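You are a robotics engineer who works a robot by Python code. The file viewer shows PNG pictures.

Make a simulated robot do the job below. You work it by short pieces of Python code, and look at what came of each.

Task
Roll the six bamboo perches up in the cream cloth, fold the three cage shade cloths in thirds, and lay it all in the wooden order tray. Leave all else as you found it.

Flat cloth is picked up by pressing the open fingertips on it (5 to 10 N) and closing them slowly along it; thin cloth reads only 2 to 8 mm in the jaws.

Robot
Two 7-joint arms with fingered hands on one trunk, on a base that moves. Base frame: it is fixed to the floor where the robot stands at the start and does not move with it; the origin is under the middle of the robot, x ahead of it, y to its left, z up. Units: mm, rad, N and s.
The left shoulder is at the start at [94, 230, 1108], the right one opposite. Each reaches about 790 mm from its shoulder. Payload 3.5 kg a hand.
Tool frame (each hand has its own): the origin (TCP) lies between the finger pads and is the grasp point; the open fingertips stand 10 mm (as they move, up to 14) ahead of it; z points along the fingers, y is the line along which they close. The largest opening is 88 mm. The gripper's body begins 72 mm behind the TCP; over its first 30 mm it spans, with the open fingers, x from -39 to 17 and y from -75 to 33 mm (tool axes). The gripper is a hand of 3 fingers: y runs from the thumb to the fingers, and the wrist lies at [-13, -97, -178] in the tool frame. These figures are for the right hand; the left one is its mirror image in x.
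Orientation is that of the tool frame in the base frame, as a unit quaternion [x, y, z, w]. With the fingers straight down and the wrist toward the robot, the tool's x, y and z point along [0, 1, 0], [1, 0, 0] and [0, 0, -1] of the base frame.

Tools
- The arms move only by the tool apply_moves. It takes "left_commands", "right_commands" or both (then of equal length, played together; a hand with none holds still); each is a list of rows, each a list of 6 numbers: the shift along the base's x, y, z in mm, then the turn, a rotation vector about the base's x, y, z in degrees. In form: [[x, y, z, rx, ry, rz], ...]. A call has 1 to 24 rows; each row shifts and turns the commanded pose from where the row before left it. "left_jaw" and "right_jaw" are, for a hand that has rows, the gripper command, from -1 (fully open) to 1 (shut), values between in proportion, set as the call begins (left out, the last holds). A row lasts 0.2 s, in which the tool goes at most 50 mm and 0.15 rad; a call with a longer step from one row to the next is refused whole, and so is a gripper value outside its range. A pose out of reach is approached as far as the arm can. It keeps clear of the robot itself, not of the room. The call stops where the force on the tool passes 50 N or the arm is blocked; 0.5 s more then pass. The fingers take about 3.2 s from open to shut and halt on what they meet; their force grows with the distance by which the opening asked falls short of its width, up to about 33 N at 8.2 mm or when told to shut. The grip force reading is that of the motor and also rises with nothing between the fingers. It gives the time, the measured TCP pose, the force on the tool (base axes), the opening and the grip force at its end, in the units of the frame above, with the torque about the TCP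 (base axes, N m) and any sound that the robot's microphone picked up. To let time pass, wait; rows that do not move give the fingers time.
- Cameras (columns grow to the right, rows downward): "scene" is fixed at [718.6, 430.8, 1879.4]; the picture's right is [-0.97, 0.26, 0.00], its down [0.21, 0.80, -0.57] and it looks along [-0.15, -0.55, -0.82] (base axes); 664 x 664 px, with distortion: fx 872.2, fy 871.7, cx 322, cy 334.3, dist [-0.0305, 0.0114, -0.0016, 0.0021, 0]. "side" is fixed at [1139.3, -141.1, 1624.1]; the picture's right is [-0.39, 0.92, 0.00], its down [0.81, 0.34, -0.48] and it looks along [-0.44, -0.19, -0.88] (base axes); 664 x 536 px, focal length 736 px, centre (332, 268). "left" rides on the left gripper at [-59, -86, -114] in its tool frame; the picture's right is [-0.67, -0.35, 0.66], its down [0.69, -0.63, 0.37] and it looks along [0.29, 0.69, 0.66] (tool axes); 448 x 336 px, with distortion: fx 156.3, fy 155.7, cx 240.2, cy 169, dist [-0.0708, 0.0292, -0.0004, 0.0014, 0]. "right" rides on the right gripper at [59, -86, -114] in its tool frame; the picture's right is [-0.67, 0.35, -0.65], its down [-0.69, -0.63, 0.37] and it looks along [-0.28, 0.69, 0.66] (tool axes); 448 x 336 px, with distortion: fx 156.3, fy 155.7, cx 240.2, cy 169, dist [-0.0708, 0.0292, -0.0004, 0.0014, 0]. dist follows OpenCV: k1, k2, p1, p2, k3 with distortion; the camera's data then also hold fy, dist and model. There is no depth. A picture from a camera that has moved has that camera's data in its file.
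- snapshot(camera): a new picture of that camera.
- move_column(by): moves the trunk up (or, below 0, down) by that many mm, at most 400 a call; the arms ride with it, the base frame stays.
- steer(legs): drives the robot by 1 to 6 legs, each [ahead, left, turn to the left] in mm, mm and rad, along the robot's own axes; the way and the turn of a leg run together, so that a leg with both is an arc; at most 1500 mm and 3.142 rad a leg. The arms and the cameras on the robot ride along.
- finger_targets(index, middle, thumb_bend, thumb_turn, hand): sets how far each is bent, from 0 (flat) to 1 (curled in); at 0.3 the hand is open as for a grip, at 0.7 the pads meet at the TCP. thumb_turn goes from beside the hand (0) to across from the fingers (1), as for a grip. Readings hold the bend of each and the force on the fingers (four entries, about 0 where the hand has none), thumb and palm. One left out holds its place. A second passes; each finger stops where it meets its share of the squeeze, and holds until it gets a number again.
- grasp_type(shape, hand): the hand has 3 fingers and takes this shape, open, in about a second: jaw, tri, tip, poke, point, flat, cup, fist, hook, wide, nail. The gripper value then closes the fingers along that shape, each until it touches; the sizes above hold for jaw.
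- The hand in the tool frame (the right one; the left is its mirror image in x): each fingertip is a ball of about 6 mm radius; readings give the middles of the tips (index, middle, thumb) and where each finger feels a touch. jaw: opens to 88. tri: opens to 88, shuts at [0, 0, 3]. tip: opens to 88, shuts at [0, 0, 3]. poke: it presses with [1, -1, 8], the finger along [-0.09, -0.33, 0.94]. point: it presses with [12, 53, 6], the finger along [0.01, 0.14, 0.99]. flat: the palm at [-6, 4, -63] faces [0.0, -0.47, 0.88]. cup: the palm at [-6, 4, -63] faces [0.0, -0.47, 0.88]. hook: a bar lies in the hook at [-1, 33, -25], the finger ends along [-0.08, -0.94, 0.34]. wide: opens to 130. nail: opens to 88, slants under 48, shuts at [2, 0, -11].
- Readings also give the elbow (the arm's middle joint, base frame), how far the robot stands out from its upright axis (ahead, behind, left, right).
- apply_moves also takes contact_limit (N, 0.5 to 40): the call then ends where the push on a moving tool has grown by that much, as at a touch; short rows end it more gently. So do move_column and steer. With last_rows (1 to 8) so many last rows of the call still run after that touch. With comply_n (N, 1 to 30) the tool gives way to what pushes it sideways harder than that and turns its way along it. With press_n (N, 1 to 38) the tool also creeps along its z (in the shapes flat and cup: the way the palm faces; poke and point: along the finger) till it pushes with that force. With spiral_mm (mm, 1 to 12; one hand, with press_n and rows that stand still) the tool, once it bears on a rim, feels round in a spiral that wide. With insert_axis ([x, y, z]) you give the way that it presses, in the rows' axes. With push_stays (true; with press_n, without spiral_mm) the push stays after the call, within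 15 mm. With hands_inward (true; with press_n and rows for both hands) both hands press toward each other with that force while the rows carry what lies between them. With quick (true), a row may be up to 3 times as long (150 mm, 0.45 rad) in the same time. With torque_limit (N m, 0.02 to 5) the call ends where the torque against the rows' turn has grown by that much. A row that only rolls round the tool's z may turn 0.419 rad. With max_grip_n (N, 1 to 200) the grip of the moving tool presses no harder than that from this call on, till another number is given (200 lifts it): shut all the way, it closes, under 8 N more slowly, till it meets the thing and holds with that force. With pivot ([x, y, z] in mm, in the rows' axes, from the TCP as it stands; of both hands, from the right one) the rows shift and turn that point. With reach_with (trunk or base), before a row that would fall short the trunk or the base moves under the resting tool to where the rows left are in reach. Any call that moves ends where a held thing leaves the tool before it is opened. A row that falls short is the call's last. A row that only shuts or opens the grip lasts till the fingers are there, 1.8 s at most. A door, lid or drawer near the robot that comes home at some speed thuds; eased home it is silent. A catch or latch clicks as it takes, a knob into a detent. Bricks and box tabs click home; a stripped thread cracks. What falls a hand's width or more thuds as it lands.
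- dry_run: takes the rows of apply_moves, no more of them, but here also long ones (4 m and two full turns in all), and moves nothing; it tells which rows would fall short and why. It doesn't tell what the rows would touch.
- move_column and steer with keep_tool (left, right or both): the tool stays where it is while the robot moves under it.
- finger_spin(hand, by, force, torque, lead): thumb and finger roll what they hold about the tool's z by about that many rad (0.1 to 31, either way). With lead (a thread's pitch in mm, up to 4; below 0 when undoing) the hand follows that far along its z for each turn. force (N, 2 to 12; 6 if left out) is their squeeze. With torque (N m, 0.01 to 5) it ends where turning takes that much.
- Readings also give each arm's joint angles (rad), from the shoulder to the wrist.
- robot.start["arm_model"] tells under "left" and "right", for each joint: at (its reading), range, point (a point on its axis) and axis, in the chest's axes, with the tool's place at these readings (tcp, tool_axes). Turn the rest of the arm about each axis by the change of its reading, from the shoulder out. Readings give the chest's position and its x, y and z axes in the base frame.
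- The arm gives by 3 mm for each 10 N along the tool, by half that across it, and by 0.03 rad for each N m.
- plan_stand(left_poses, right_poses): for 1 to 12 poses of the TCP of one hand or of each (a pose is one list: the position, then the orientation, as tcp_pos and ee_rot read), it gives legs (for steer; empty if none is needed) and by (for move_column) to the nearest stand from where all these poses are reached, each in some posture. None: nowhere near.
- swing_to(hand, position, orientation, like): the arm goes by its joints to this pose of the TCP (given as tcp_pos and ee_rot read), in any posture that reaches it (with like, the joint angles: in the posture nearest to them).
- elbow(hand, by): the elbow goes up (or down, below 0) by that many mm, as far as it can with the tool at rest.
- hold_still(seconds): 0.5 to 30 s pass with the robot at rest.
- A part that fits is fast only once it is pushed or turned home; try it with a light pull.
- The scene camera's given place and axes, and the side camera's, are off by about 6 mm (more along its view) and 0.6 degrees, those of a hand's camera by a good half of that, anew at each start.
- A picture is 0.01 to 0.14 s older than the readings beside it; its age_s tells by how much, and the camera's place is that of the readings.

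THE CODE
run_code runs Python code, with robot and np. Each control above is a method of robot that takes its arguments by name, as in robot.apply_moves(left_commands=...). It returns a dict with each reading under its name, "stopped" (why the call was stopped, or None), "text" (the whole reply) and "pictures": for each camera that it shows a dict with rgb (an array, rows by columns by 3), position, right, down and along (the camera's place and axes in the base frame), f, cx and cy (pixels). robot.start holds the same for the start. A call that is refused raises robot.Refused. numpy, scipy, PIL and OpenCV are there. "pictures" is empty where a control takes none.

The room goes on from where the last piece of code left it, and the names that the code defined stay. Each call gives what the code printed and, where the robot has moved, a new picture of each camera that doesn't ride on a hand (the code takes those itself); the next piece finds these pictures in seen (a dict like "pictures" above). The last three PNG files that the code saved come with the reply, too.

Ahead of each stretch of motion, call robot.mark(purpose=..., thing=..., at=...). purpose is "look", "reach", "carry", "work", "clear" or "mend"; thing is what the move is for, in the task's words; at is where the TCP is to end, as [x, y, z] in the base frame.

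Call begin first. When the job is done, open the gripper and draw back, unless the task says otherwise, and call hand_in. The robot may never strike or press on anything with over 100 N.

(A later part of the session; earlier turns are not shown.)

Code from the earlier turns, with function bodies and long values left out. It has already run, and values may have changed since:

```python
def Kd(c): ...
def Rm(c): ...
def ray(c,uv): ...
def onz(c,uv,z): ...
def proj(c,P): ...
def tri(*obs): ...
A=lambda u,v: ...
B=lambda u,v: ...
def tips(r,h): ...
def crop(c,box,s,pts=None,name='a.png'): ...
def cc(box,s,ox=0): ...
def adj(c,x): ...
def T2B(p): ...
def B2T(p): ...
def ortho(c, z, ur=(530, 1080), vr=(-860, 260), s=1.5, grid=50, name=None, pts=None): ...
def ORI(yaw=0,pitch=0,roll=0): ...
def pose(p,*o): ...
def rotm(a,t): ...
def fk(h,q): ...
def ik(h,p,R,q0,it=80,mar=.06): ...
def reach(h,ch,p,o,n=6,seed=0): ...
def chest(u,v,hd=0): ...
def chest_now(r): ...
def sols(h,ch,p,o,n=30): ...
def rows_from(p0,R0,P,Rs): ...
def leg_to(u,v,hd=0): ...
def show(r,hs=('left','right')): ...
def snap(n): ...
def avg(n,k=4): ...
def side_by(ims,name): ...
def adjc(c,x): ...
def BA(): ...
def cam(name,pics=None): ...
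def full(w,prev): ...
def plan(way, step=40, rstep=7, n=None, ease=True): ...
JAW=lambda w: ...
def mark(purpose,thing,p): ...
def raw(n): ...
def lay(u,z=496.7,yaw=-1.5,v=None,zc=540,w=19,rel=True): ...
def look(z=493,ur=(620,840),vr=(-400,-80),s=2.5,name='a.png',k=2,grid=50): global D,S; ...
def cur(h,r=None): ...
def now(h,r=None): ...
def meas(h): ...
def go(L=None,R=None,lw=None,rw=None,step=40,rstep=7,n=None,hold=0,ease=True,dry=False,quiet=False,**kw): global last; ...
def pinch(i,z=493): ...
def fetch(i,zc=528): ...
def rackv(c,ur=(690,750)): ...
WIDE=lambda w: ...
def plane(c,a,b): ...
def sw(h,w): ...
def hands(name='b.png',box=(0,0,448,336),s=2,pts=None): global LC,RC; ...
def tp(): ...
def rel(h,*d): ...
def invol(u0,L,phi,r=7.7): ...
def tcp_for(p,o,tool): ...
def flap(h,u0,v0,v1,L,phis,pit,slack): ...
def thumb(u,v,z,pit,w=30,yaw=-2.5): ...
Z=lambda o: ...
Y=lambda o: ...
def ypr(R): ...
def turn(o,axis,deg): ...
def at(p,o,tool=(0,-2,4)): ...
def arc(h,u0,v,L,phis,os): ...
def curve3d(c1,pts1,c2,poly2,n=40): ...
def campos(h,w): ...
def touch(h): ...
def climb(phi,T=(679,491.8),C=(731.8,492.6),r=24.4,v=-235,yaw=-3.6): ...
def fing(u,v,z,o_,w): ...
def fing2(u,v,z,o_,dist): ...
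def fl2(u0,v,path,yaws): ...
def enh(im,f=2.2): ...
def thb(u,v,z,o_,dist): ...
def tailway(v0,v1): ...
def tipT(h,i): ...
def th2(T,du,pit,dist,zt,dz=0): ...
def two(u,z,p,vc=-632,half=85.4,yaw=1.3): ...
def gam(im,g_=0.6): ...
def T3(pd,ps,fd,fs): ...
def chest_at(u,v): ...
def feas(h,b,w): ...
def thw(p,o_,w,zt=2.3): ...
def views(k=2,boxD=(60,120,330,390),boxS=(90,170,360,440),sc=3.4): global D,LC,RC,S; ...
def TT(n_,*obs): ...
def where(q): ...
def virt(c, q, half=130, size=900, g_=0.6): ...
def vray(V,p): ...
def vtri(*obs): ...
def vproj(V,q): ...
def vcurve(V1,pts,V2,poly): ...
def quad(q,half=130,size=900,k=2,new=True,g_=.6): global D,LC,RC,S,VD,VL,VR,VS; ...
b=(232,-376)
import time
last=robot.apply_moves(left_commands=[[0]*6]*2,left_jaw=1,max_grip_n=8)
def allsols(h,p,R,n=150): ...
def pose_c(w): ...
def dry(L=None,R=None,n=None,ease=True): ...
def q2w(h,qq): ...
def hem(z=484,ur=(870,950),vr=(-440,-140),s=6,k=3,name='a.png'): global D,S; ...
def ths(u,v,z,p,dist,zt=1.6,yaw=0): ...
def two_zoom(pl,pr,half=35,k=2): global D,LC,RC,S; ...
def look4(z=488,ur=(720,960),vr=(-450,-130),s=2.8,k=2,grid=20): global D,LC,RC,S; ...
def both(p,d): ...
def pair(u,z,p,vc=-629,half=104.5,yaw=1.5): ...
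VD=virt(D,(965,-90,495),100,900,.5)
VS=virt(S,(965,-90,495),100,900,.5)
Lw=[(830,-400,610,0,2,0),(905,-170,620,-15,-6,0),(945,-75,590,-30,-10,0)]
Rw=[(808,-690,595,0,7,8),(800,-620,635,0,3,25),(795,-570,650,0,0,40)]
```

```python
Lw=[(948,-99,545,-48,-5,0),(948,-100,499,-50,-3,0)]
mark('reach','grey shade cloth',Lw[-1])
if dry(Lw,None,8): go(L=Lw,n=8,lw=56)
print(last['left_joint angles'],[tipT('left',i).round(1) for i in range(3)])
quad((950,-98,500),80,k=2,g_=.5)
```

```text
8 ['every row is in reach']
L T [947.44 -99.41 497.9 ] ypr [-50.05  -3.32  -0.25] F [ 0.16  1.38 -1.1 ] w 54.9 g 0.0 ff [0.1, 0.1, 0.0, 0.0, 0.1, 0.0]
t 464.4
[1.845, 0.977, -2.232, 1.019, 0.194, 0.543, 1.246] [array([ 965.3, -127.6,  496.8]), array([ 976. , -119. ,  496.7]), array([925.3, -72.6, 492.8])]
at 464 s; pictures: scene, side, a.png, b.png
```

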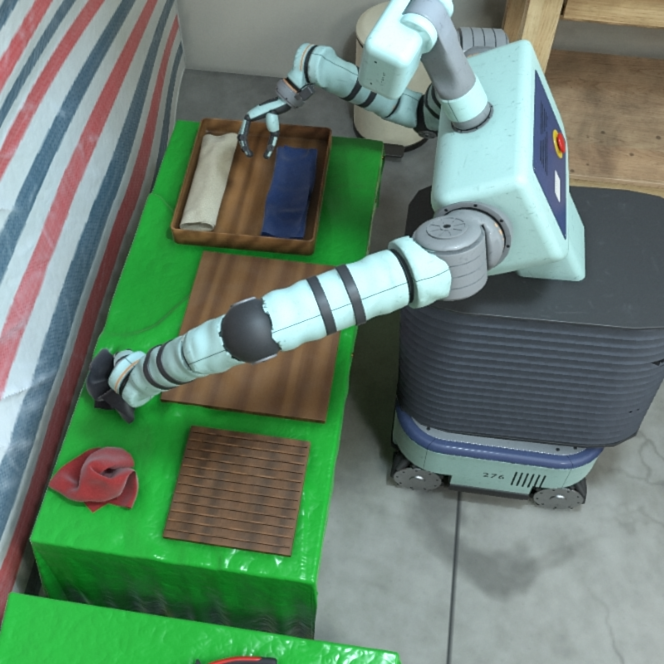

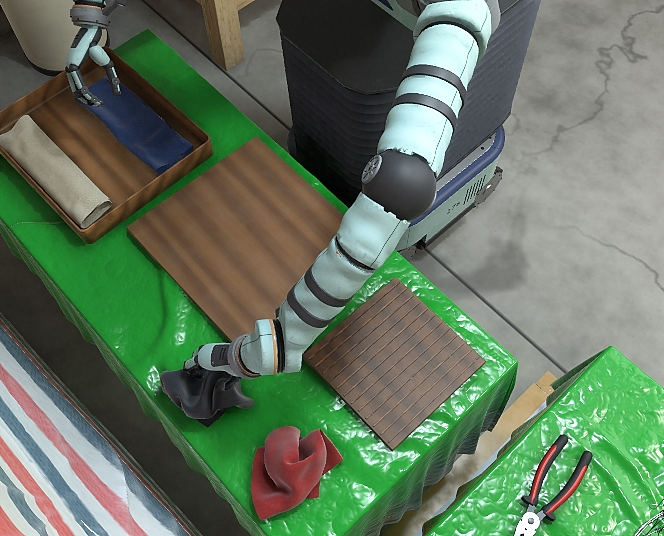

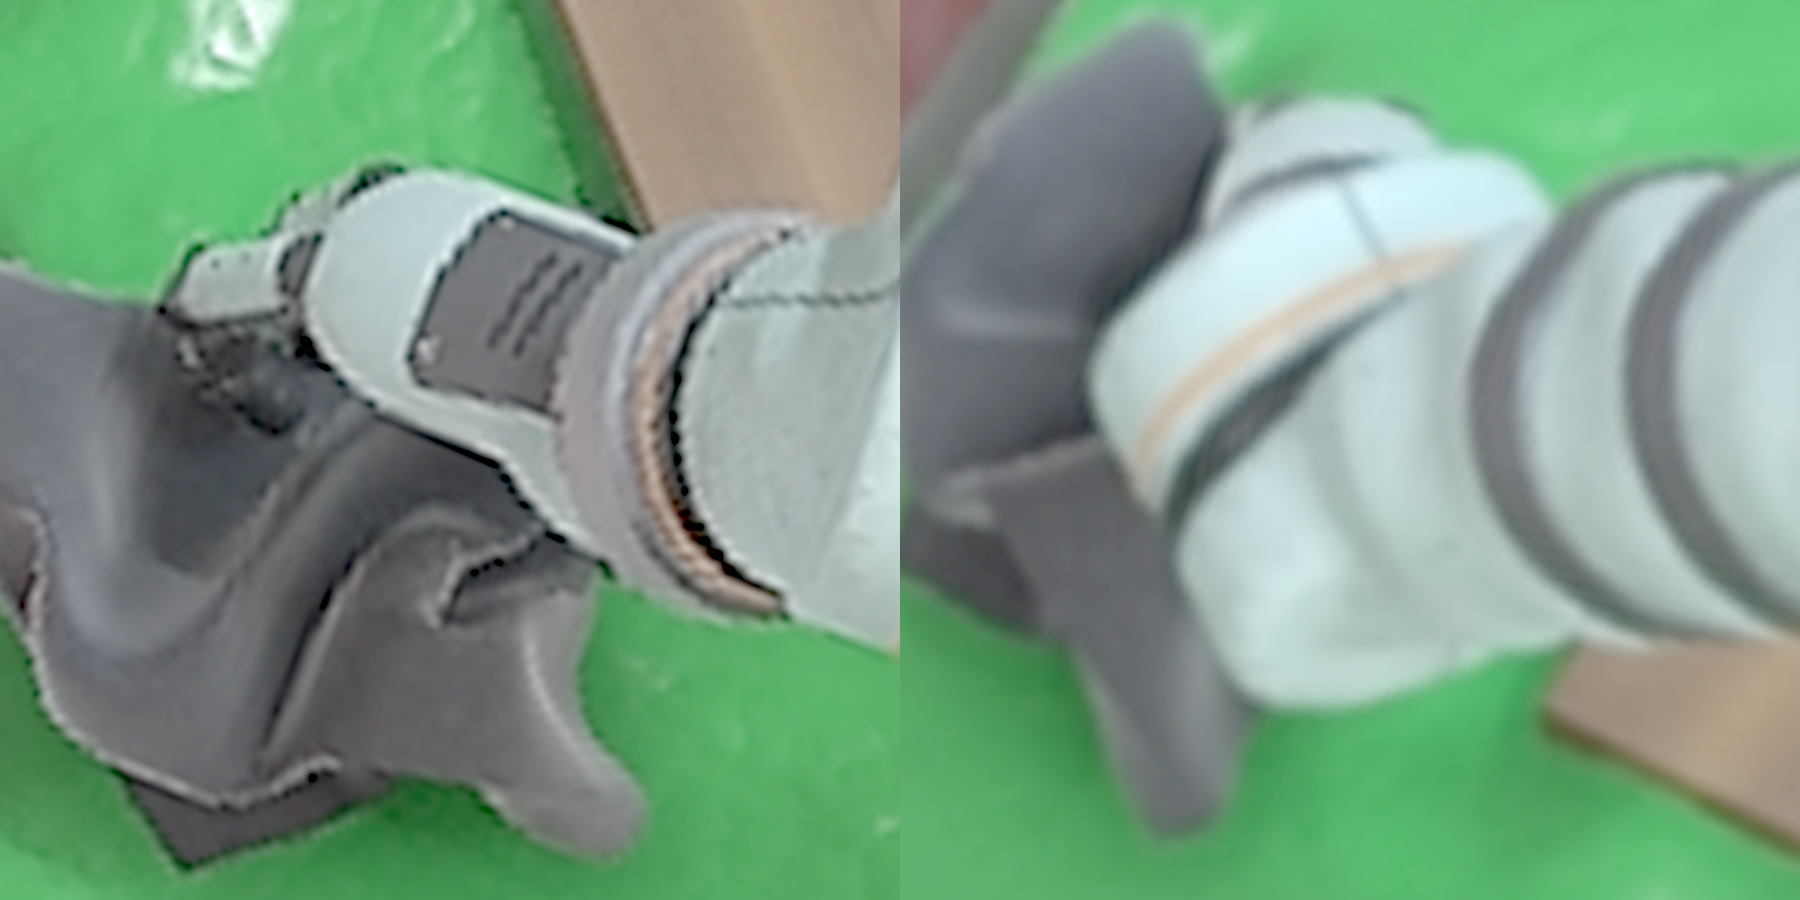

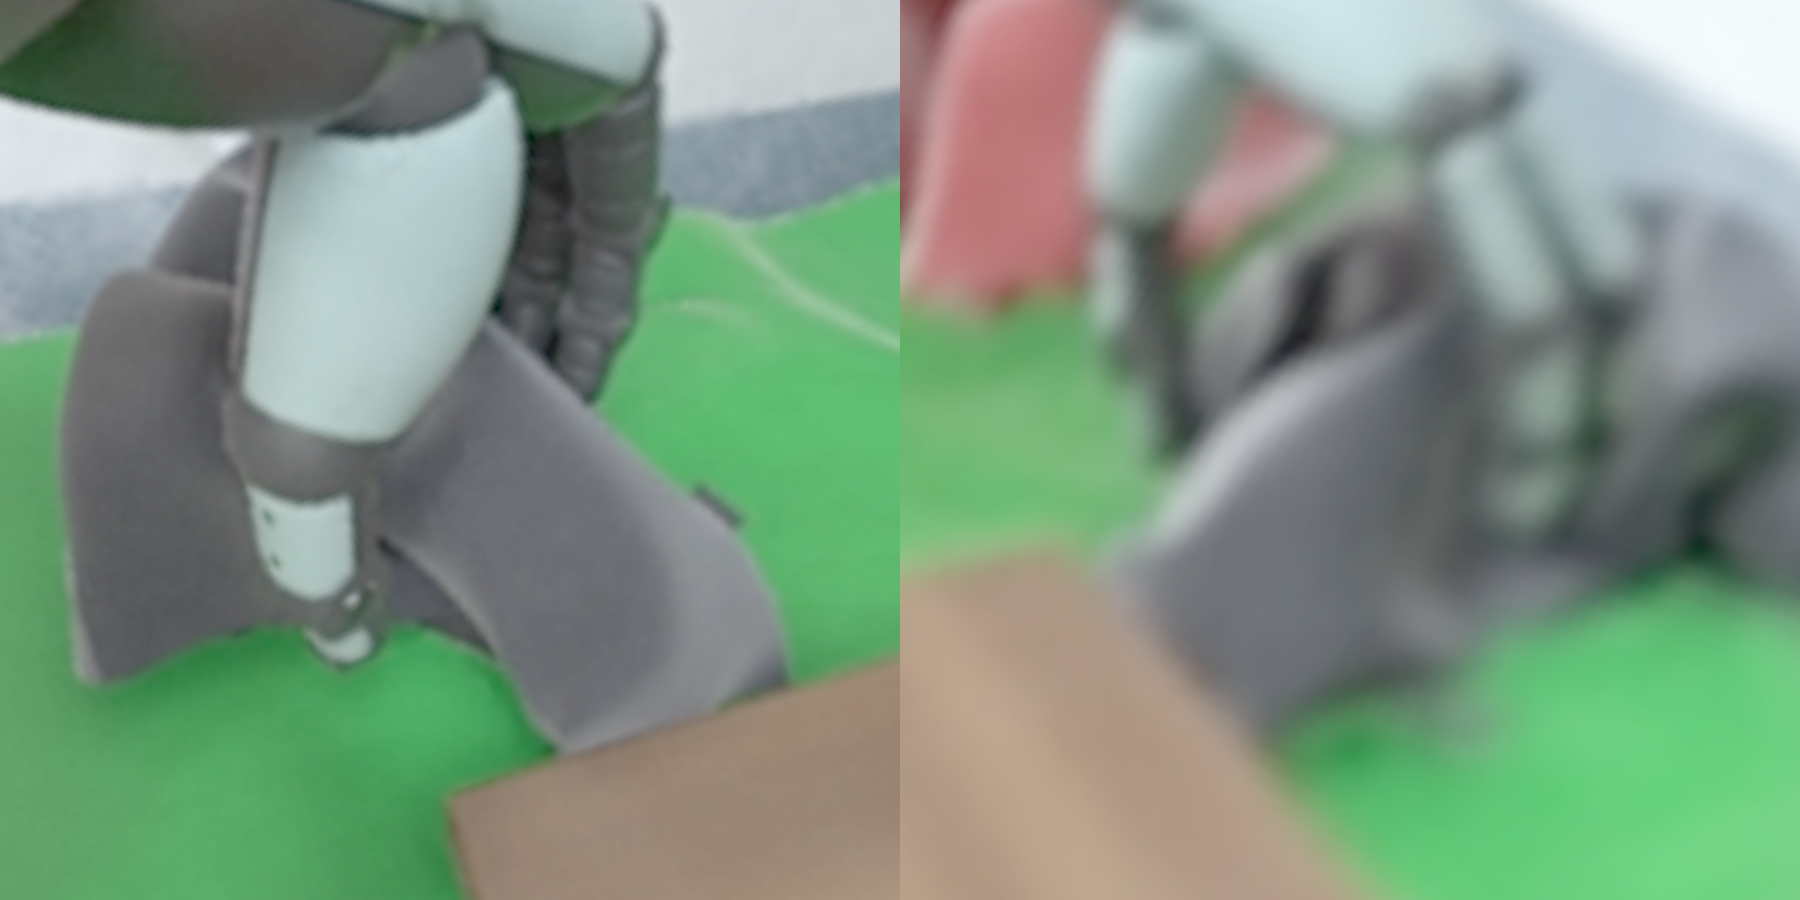

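```python
last=robot.apply_moves(left_commands=[[0]*6]*1,left_jaw=1,max_grip_n=8)
if last['left_gripper_width']>8 or last['left_grip_force']<6: last=robot.apply_moves(left_commands=[[0]*6]*2)
show(last,('left',))
Lw=[(950,-102,560,-50,-5,0),(940,-125,690,-53,-15,0),(895,-210,820,-62,-32,0),(835,-300,885,-70,-45,0)]
mark('carry','grey shade cloth',Lw[-1])
if last['left_grip_force']>6 and dry(Lw,None,24): go(L=Lw,n=24)
print(last['left_joint angles'])
quad((835,-300,740),190,k=1,g_=.5)
```

```text
L T [947.52 -99.59 498.2 ] ypr [-49.94  -3.34  -0.14] F [ 0.9   0.94 -0.7 ] w 0.0 g 7.8 ff [0.0, 0.0, 0.0, 0.1, 0.0, 0.0]
t 467.3
24 ['every row is in reach']
L T [ 833.88 -299.83  883.9 ] ypr [-70.03 -45.08  -0.23] F [ 1.83 -0.18 -2.5 ] w 0.0 g 8.1 ff [0.0, 0.0, 0.0, 0.0, 0.1, 0.0]
t 472.6
[2.251, 1.529, -1.719, 2.005, 0.323, 0.368, 1.248]
at 474 s; pictures: scene, side, a.png, b.png
```

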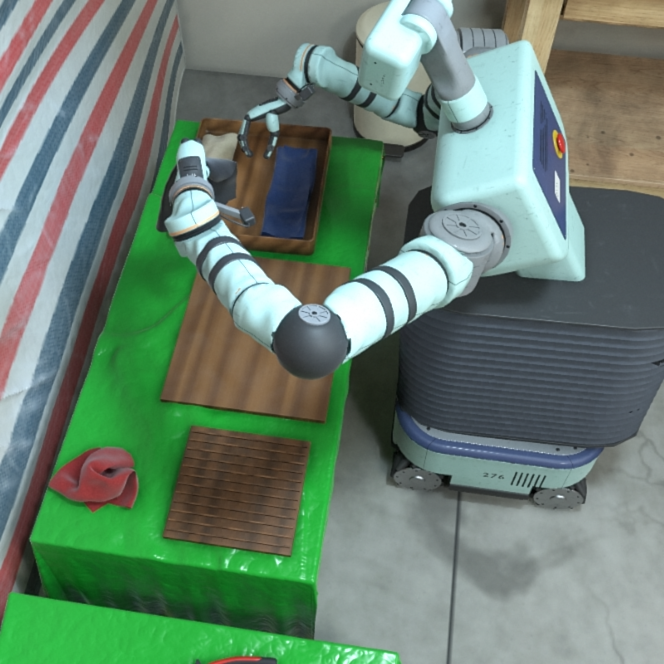

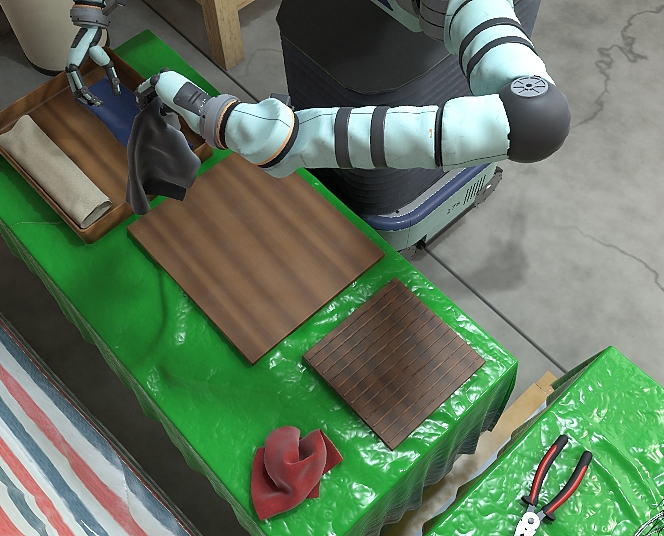

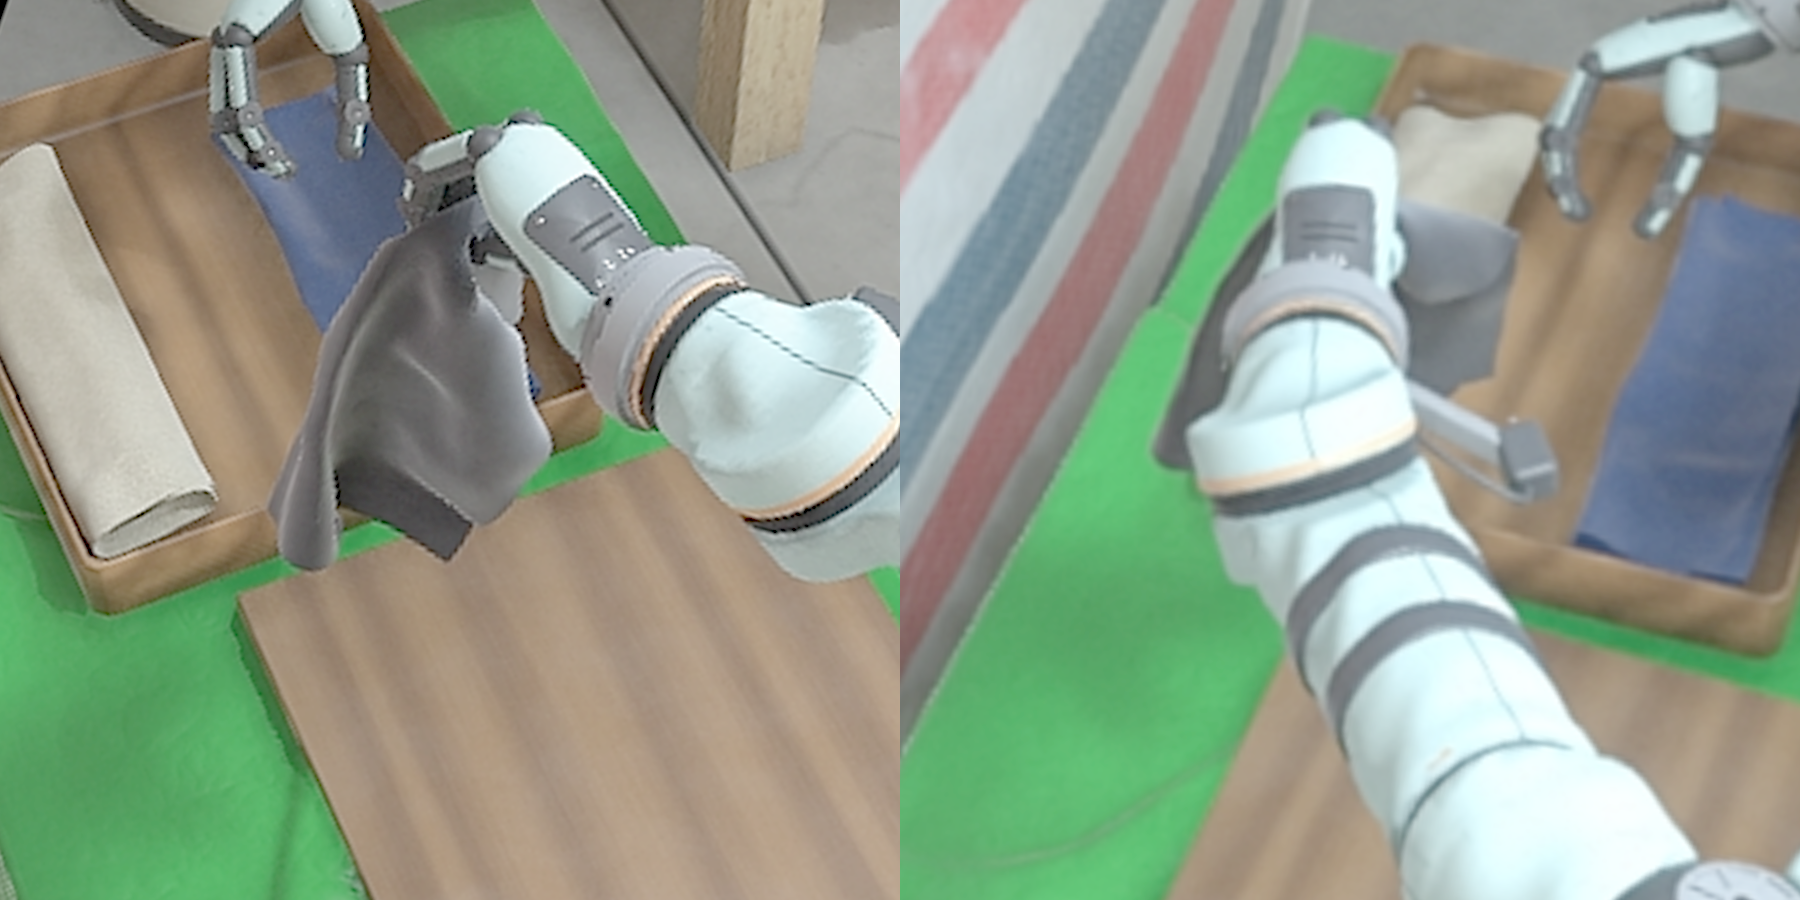

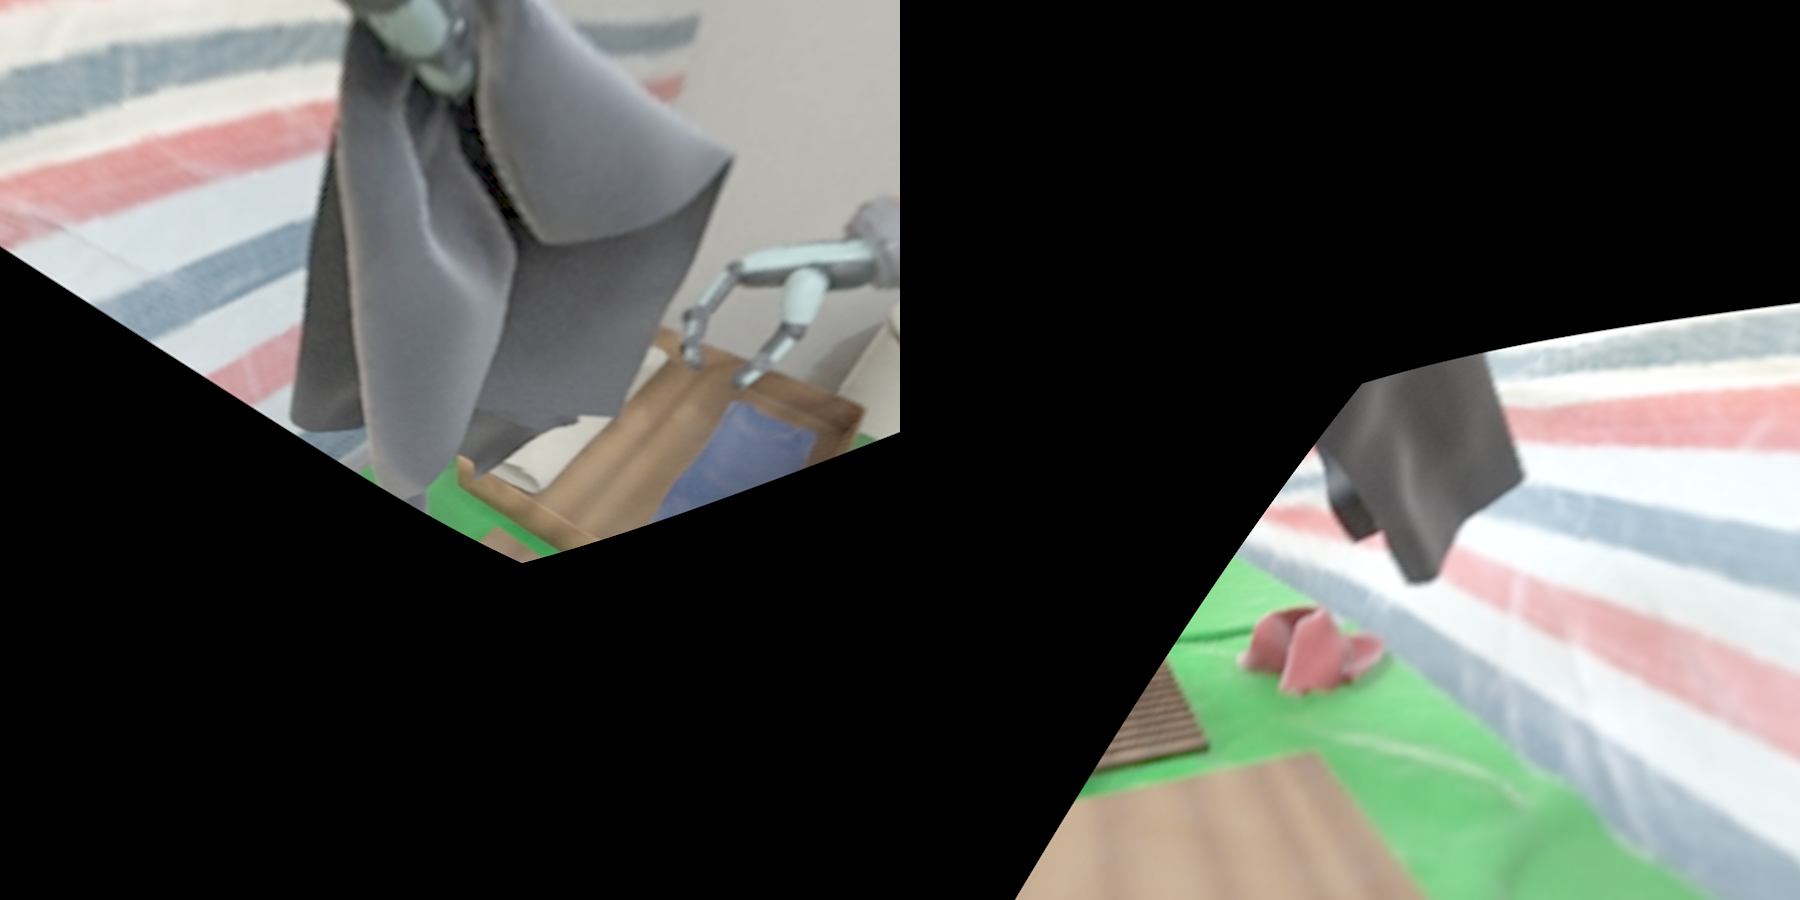

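```python
quad((800,-330,780),120,k=2,g_=.5)
```

```text
at 474 s; pictures: a.png, b.png
```

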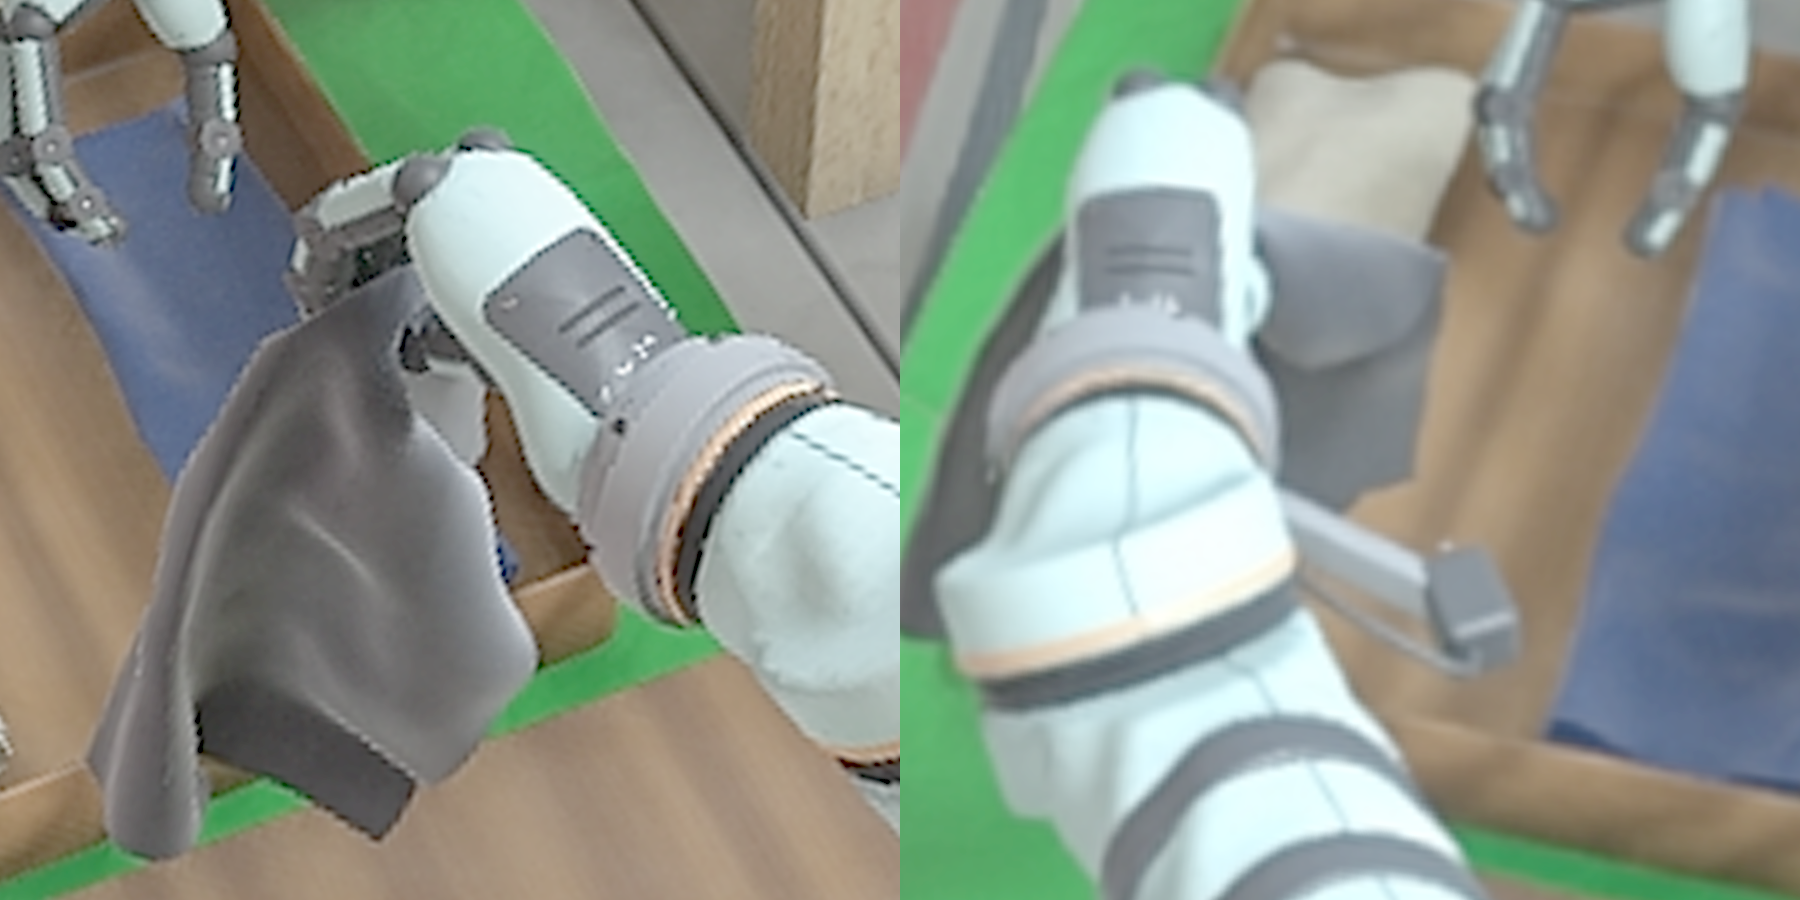

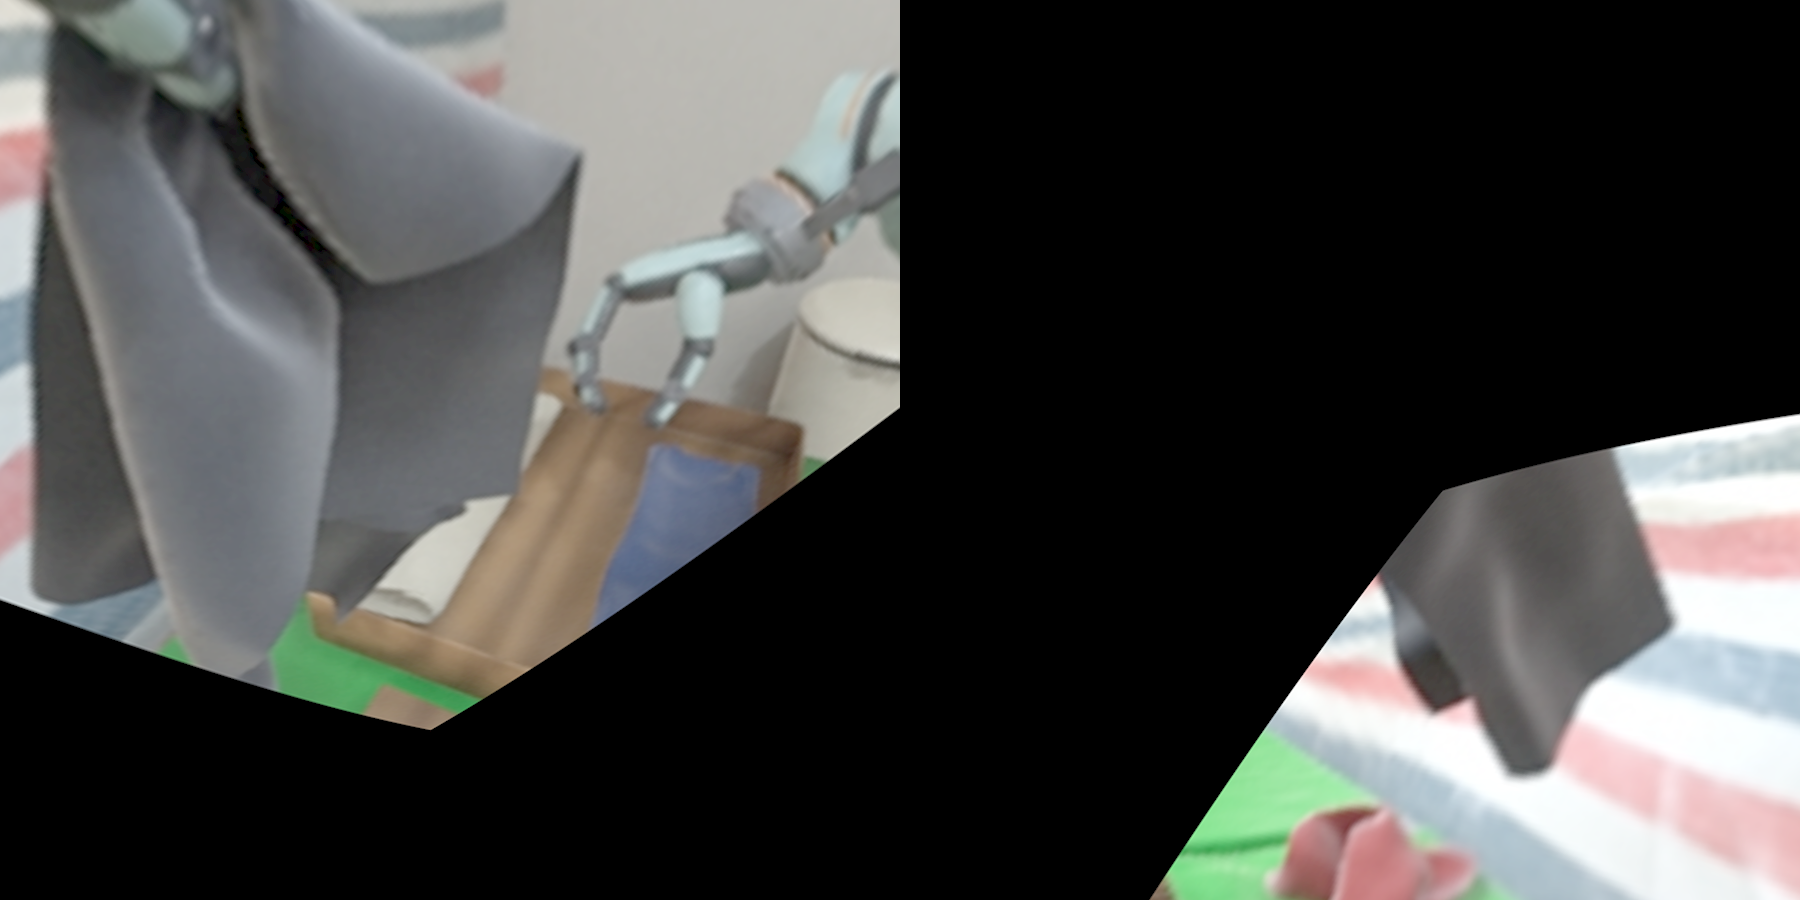

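```python
K=vtri((VS,(513,478)),(VL,(517,494)));print('corner',K,np.linalg.norm(K[0]-meas('left')[:3]))
print('top',vtri((VS,(547,252)),(VL,(582,152))))
print('notch',vtri((VS,(458,495)),(VL,(465,502))))
print('edge',vcurve(VL,[(525,440),(540,370),(560,280),(572,210)],VS,[(513,478),(522,400),(538,330),(547,252)]))
print('hem',vcurve(VL,[(490,498),(467,501)],VS,[(513,478),(458,495),(420,510)]))
print('low corner D/R',vtri((VD,(380,840)),(VR,(535,713))))
print('low2',vtri((VL,(337,622)),(VR,(630,776))), 'far',vtri((VD,(90,762)),(VR,(773,625))))
```

```text
corner (array([ 787.5, -349.3,  753.9]), [0.6, 0.6]) 146.62260428448846
top (array([ 773.5, -331.3,  860.2]), [0.9, 0.9])
notch (array([ 800.4, -340.1,  752.8]), [0.7, 0.7])
edge [[ 790.7 -364.8  762.7    0.2]
 [ 785.8 -358.5  792.7    0.1]
 [ 786.5 -371.8  813.8    0.1]
 [ 778.5 -349.1  842.1    3.7]]
hem [[ 793.  -342.8  755.5    0.1]
 [ 797.5 -336.1  758.     0.2]]
low corner D/R (array([ 846.1, -278. ,  694.6]), [1.3, 1.3])
low2 (array([ 849.1, -332.5,  687. ]), [3.7, 3.7]) far (array([ 913.6, -313.3,  725. ]), [0.3, 0.3])
at 474 s; pictures: none, as the robot has not moved
```

```python
o_=(-48,0,88);zt=B2T(ORI(*o_).apply([0,0,1]))
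g=K[0]+np.array([0,0,17])+12*zt
pre=g-55*zt
Rw=[(765,-480,720,-22,0,65),(*pre,*o_)]
print(zt,pre,feas('right',b,(*g,*o_)),sw('right',Rw[-1]))
mark('reach','grey shade cloth corner',g)
if dry(None,Rw,12): go(R=Rw,n=12)
print(last['right_joint angles'])
quad((790,-348,775),70,k=2,g_=.5)
```

```text
[ 0.74  0.67 -0.03] [ 755.56 -378.06  772.4 ] (np.float64(0.33), [0.63, -0.08, -0.65, 2.16, -0.61, -1.18, 2.49]) (array([ 558., -425.,  766.]), 278)
12 ["right hand would fall short: row 10 (row 10: the arm would meet the robot's body; short by 11.0 mm and 0.052 rad; another posture of the arm reaches the last pose; with reach_with the robot looks for a place from which the rows are in reach)"]
[0.59, 0.538, 0.169, 2.154, 1.393, -1.607, 1.122]
at 474 s; pictures: scene, side, a.png, b.png
```

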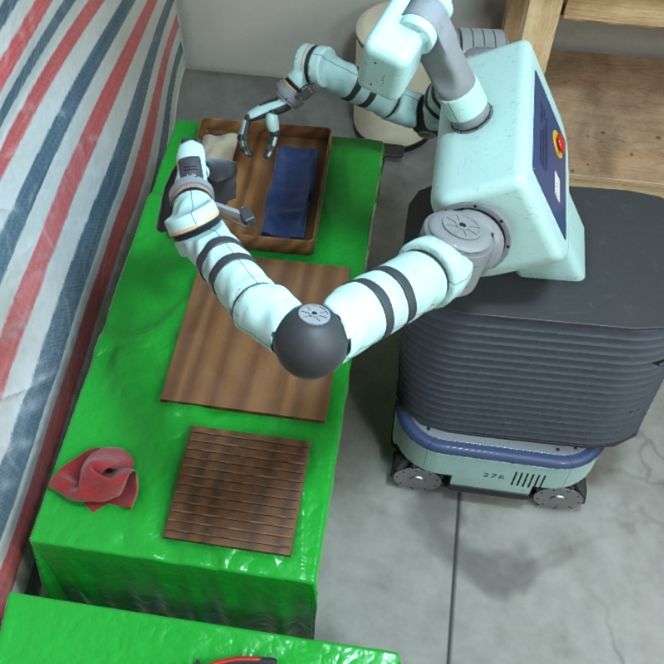

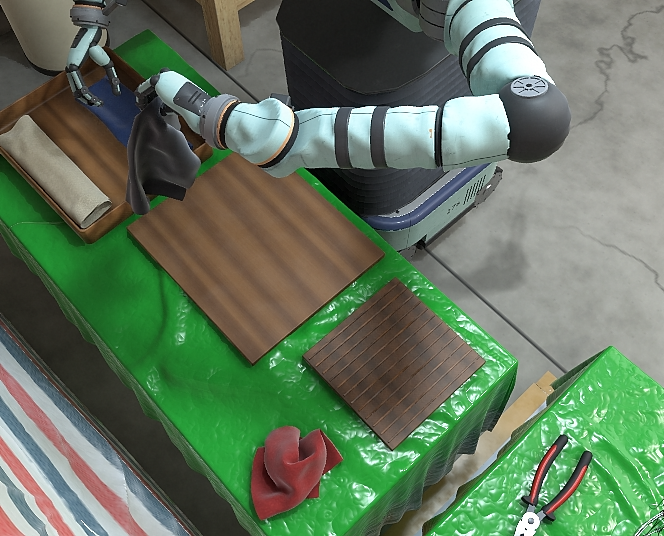

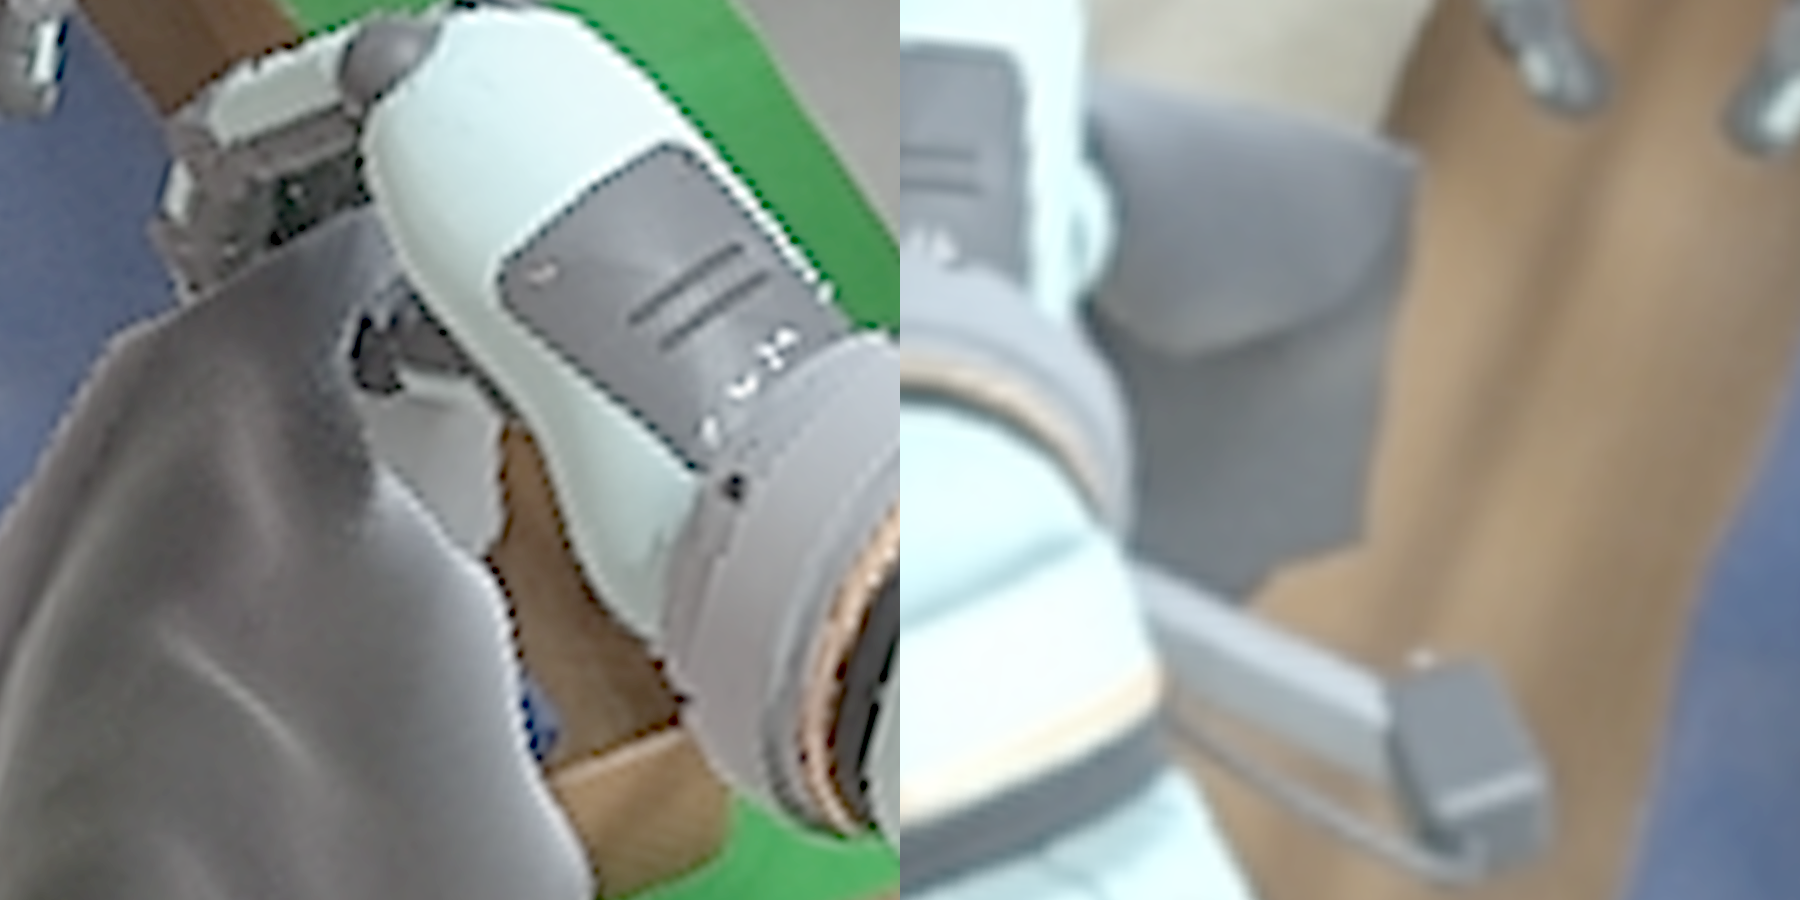

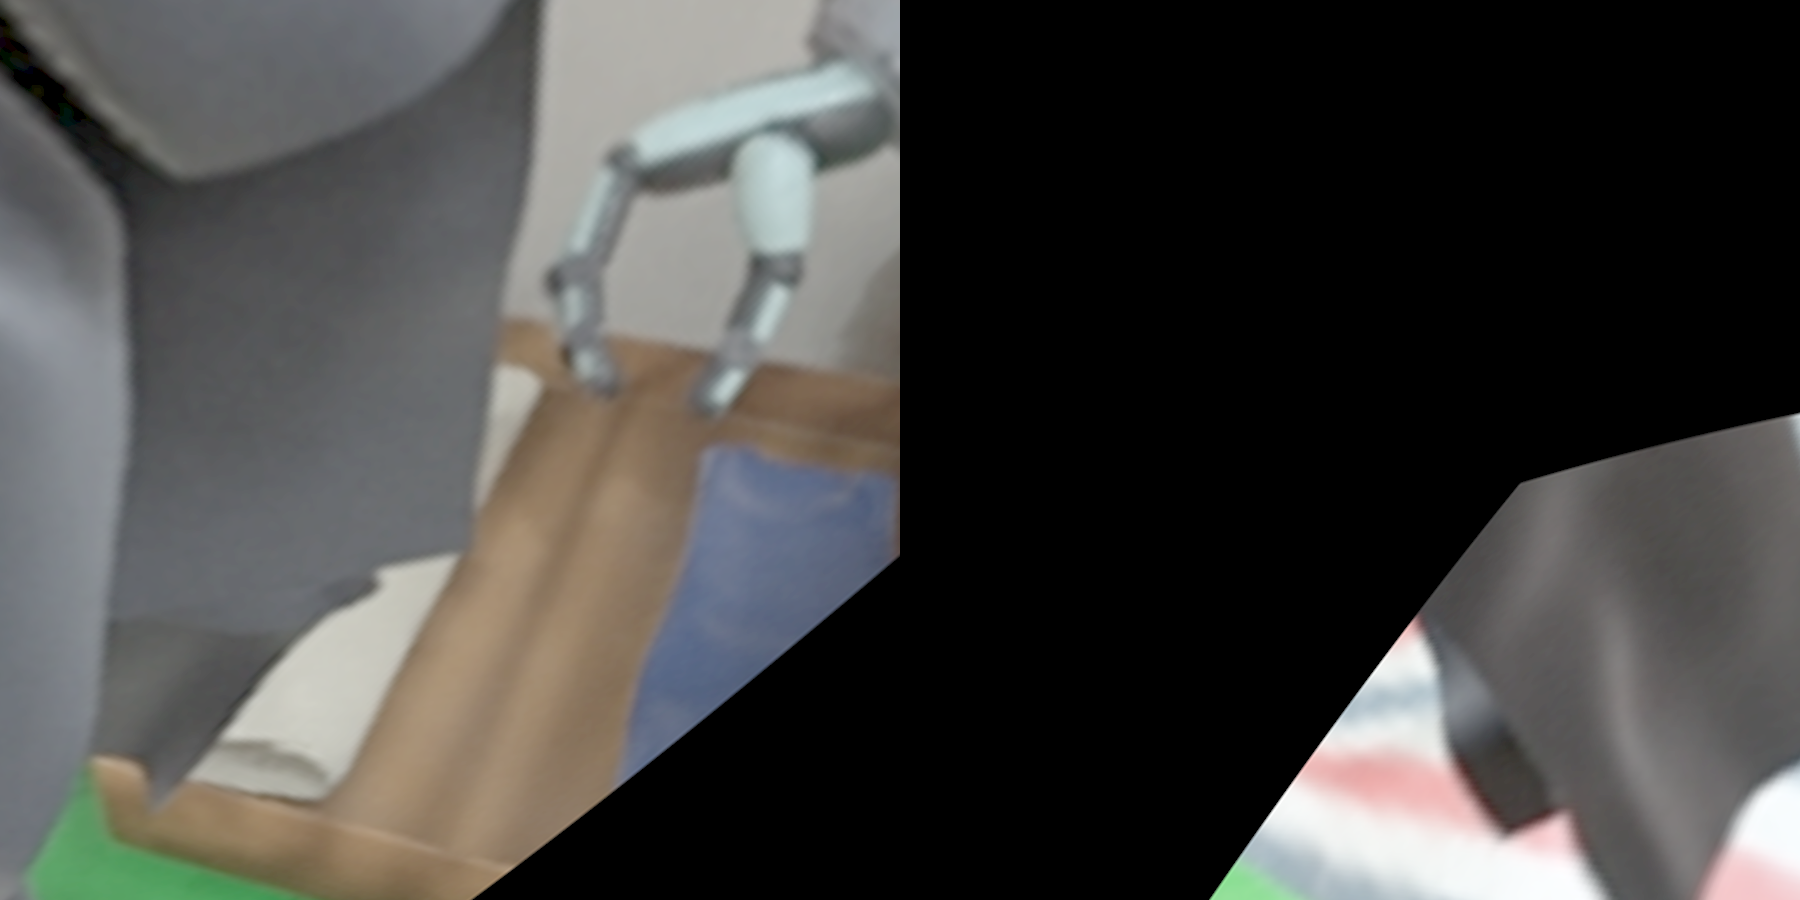

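```python
Lw=[(842,-295,885,-52,-45,0),(850,-290,885,-35,-45,0)]
Rw=[(805,-500,715,-6,0,64),(822,-415,770,-15,0,88)]
mark('reach','grey shade cloth corner',(843,-345,771))
if dry(Lw,Rw,14): go(L=Lw,R=Rw,n=14)
print(last['right_joint angles'],last['left_joint angles'])
time.sleep(2)
quad((840,-355,775),80,k=1,g_=.5)
```

```text
14 ['every row is in reach']
L T [ 849.39 -290.11  884.9 ] ypr [-34.95 -45.12  -0.38] F [ 1.04  0.13 -1.7 ] w 0.0 g 7.8 ff [0.1, 0.0, 0.0, 0.0, 0.1, 0.1]
R T [ 822.73 -413.94  769.8 ] ypr [-15.12  -0.15  87.68] F [-2.51 -5.24 -2.6 ] w 19.9 g 0.1 ff [0.0, 0.0, 0.0, 0.0, 0.0, 0.0]
t 477.4
[0.646, 0.166, -0.093, 2.211, 0.838, -0.949, 1.508] [1.759, 1.477, -1.052, 2.328, 0.592, -0.806, 1.616]
at 478 s; pictures: scene, side, a.png, b.png
```

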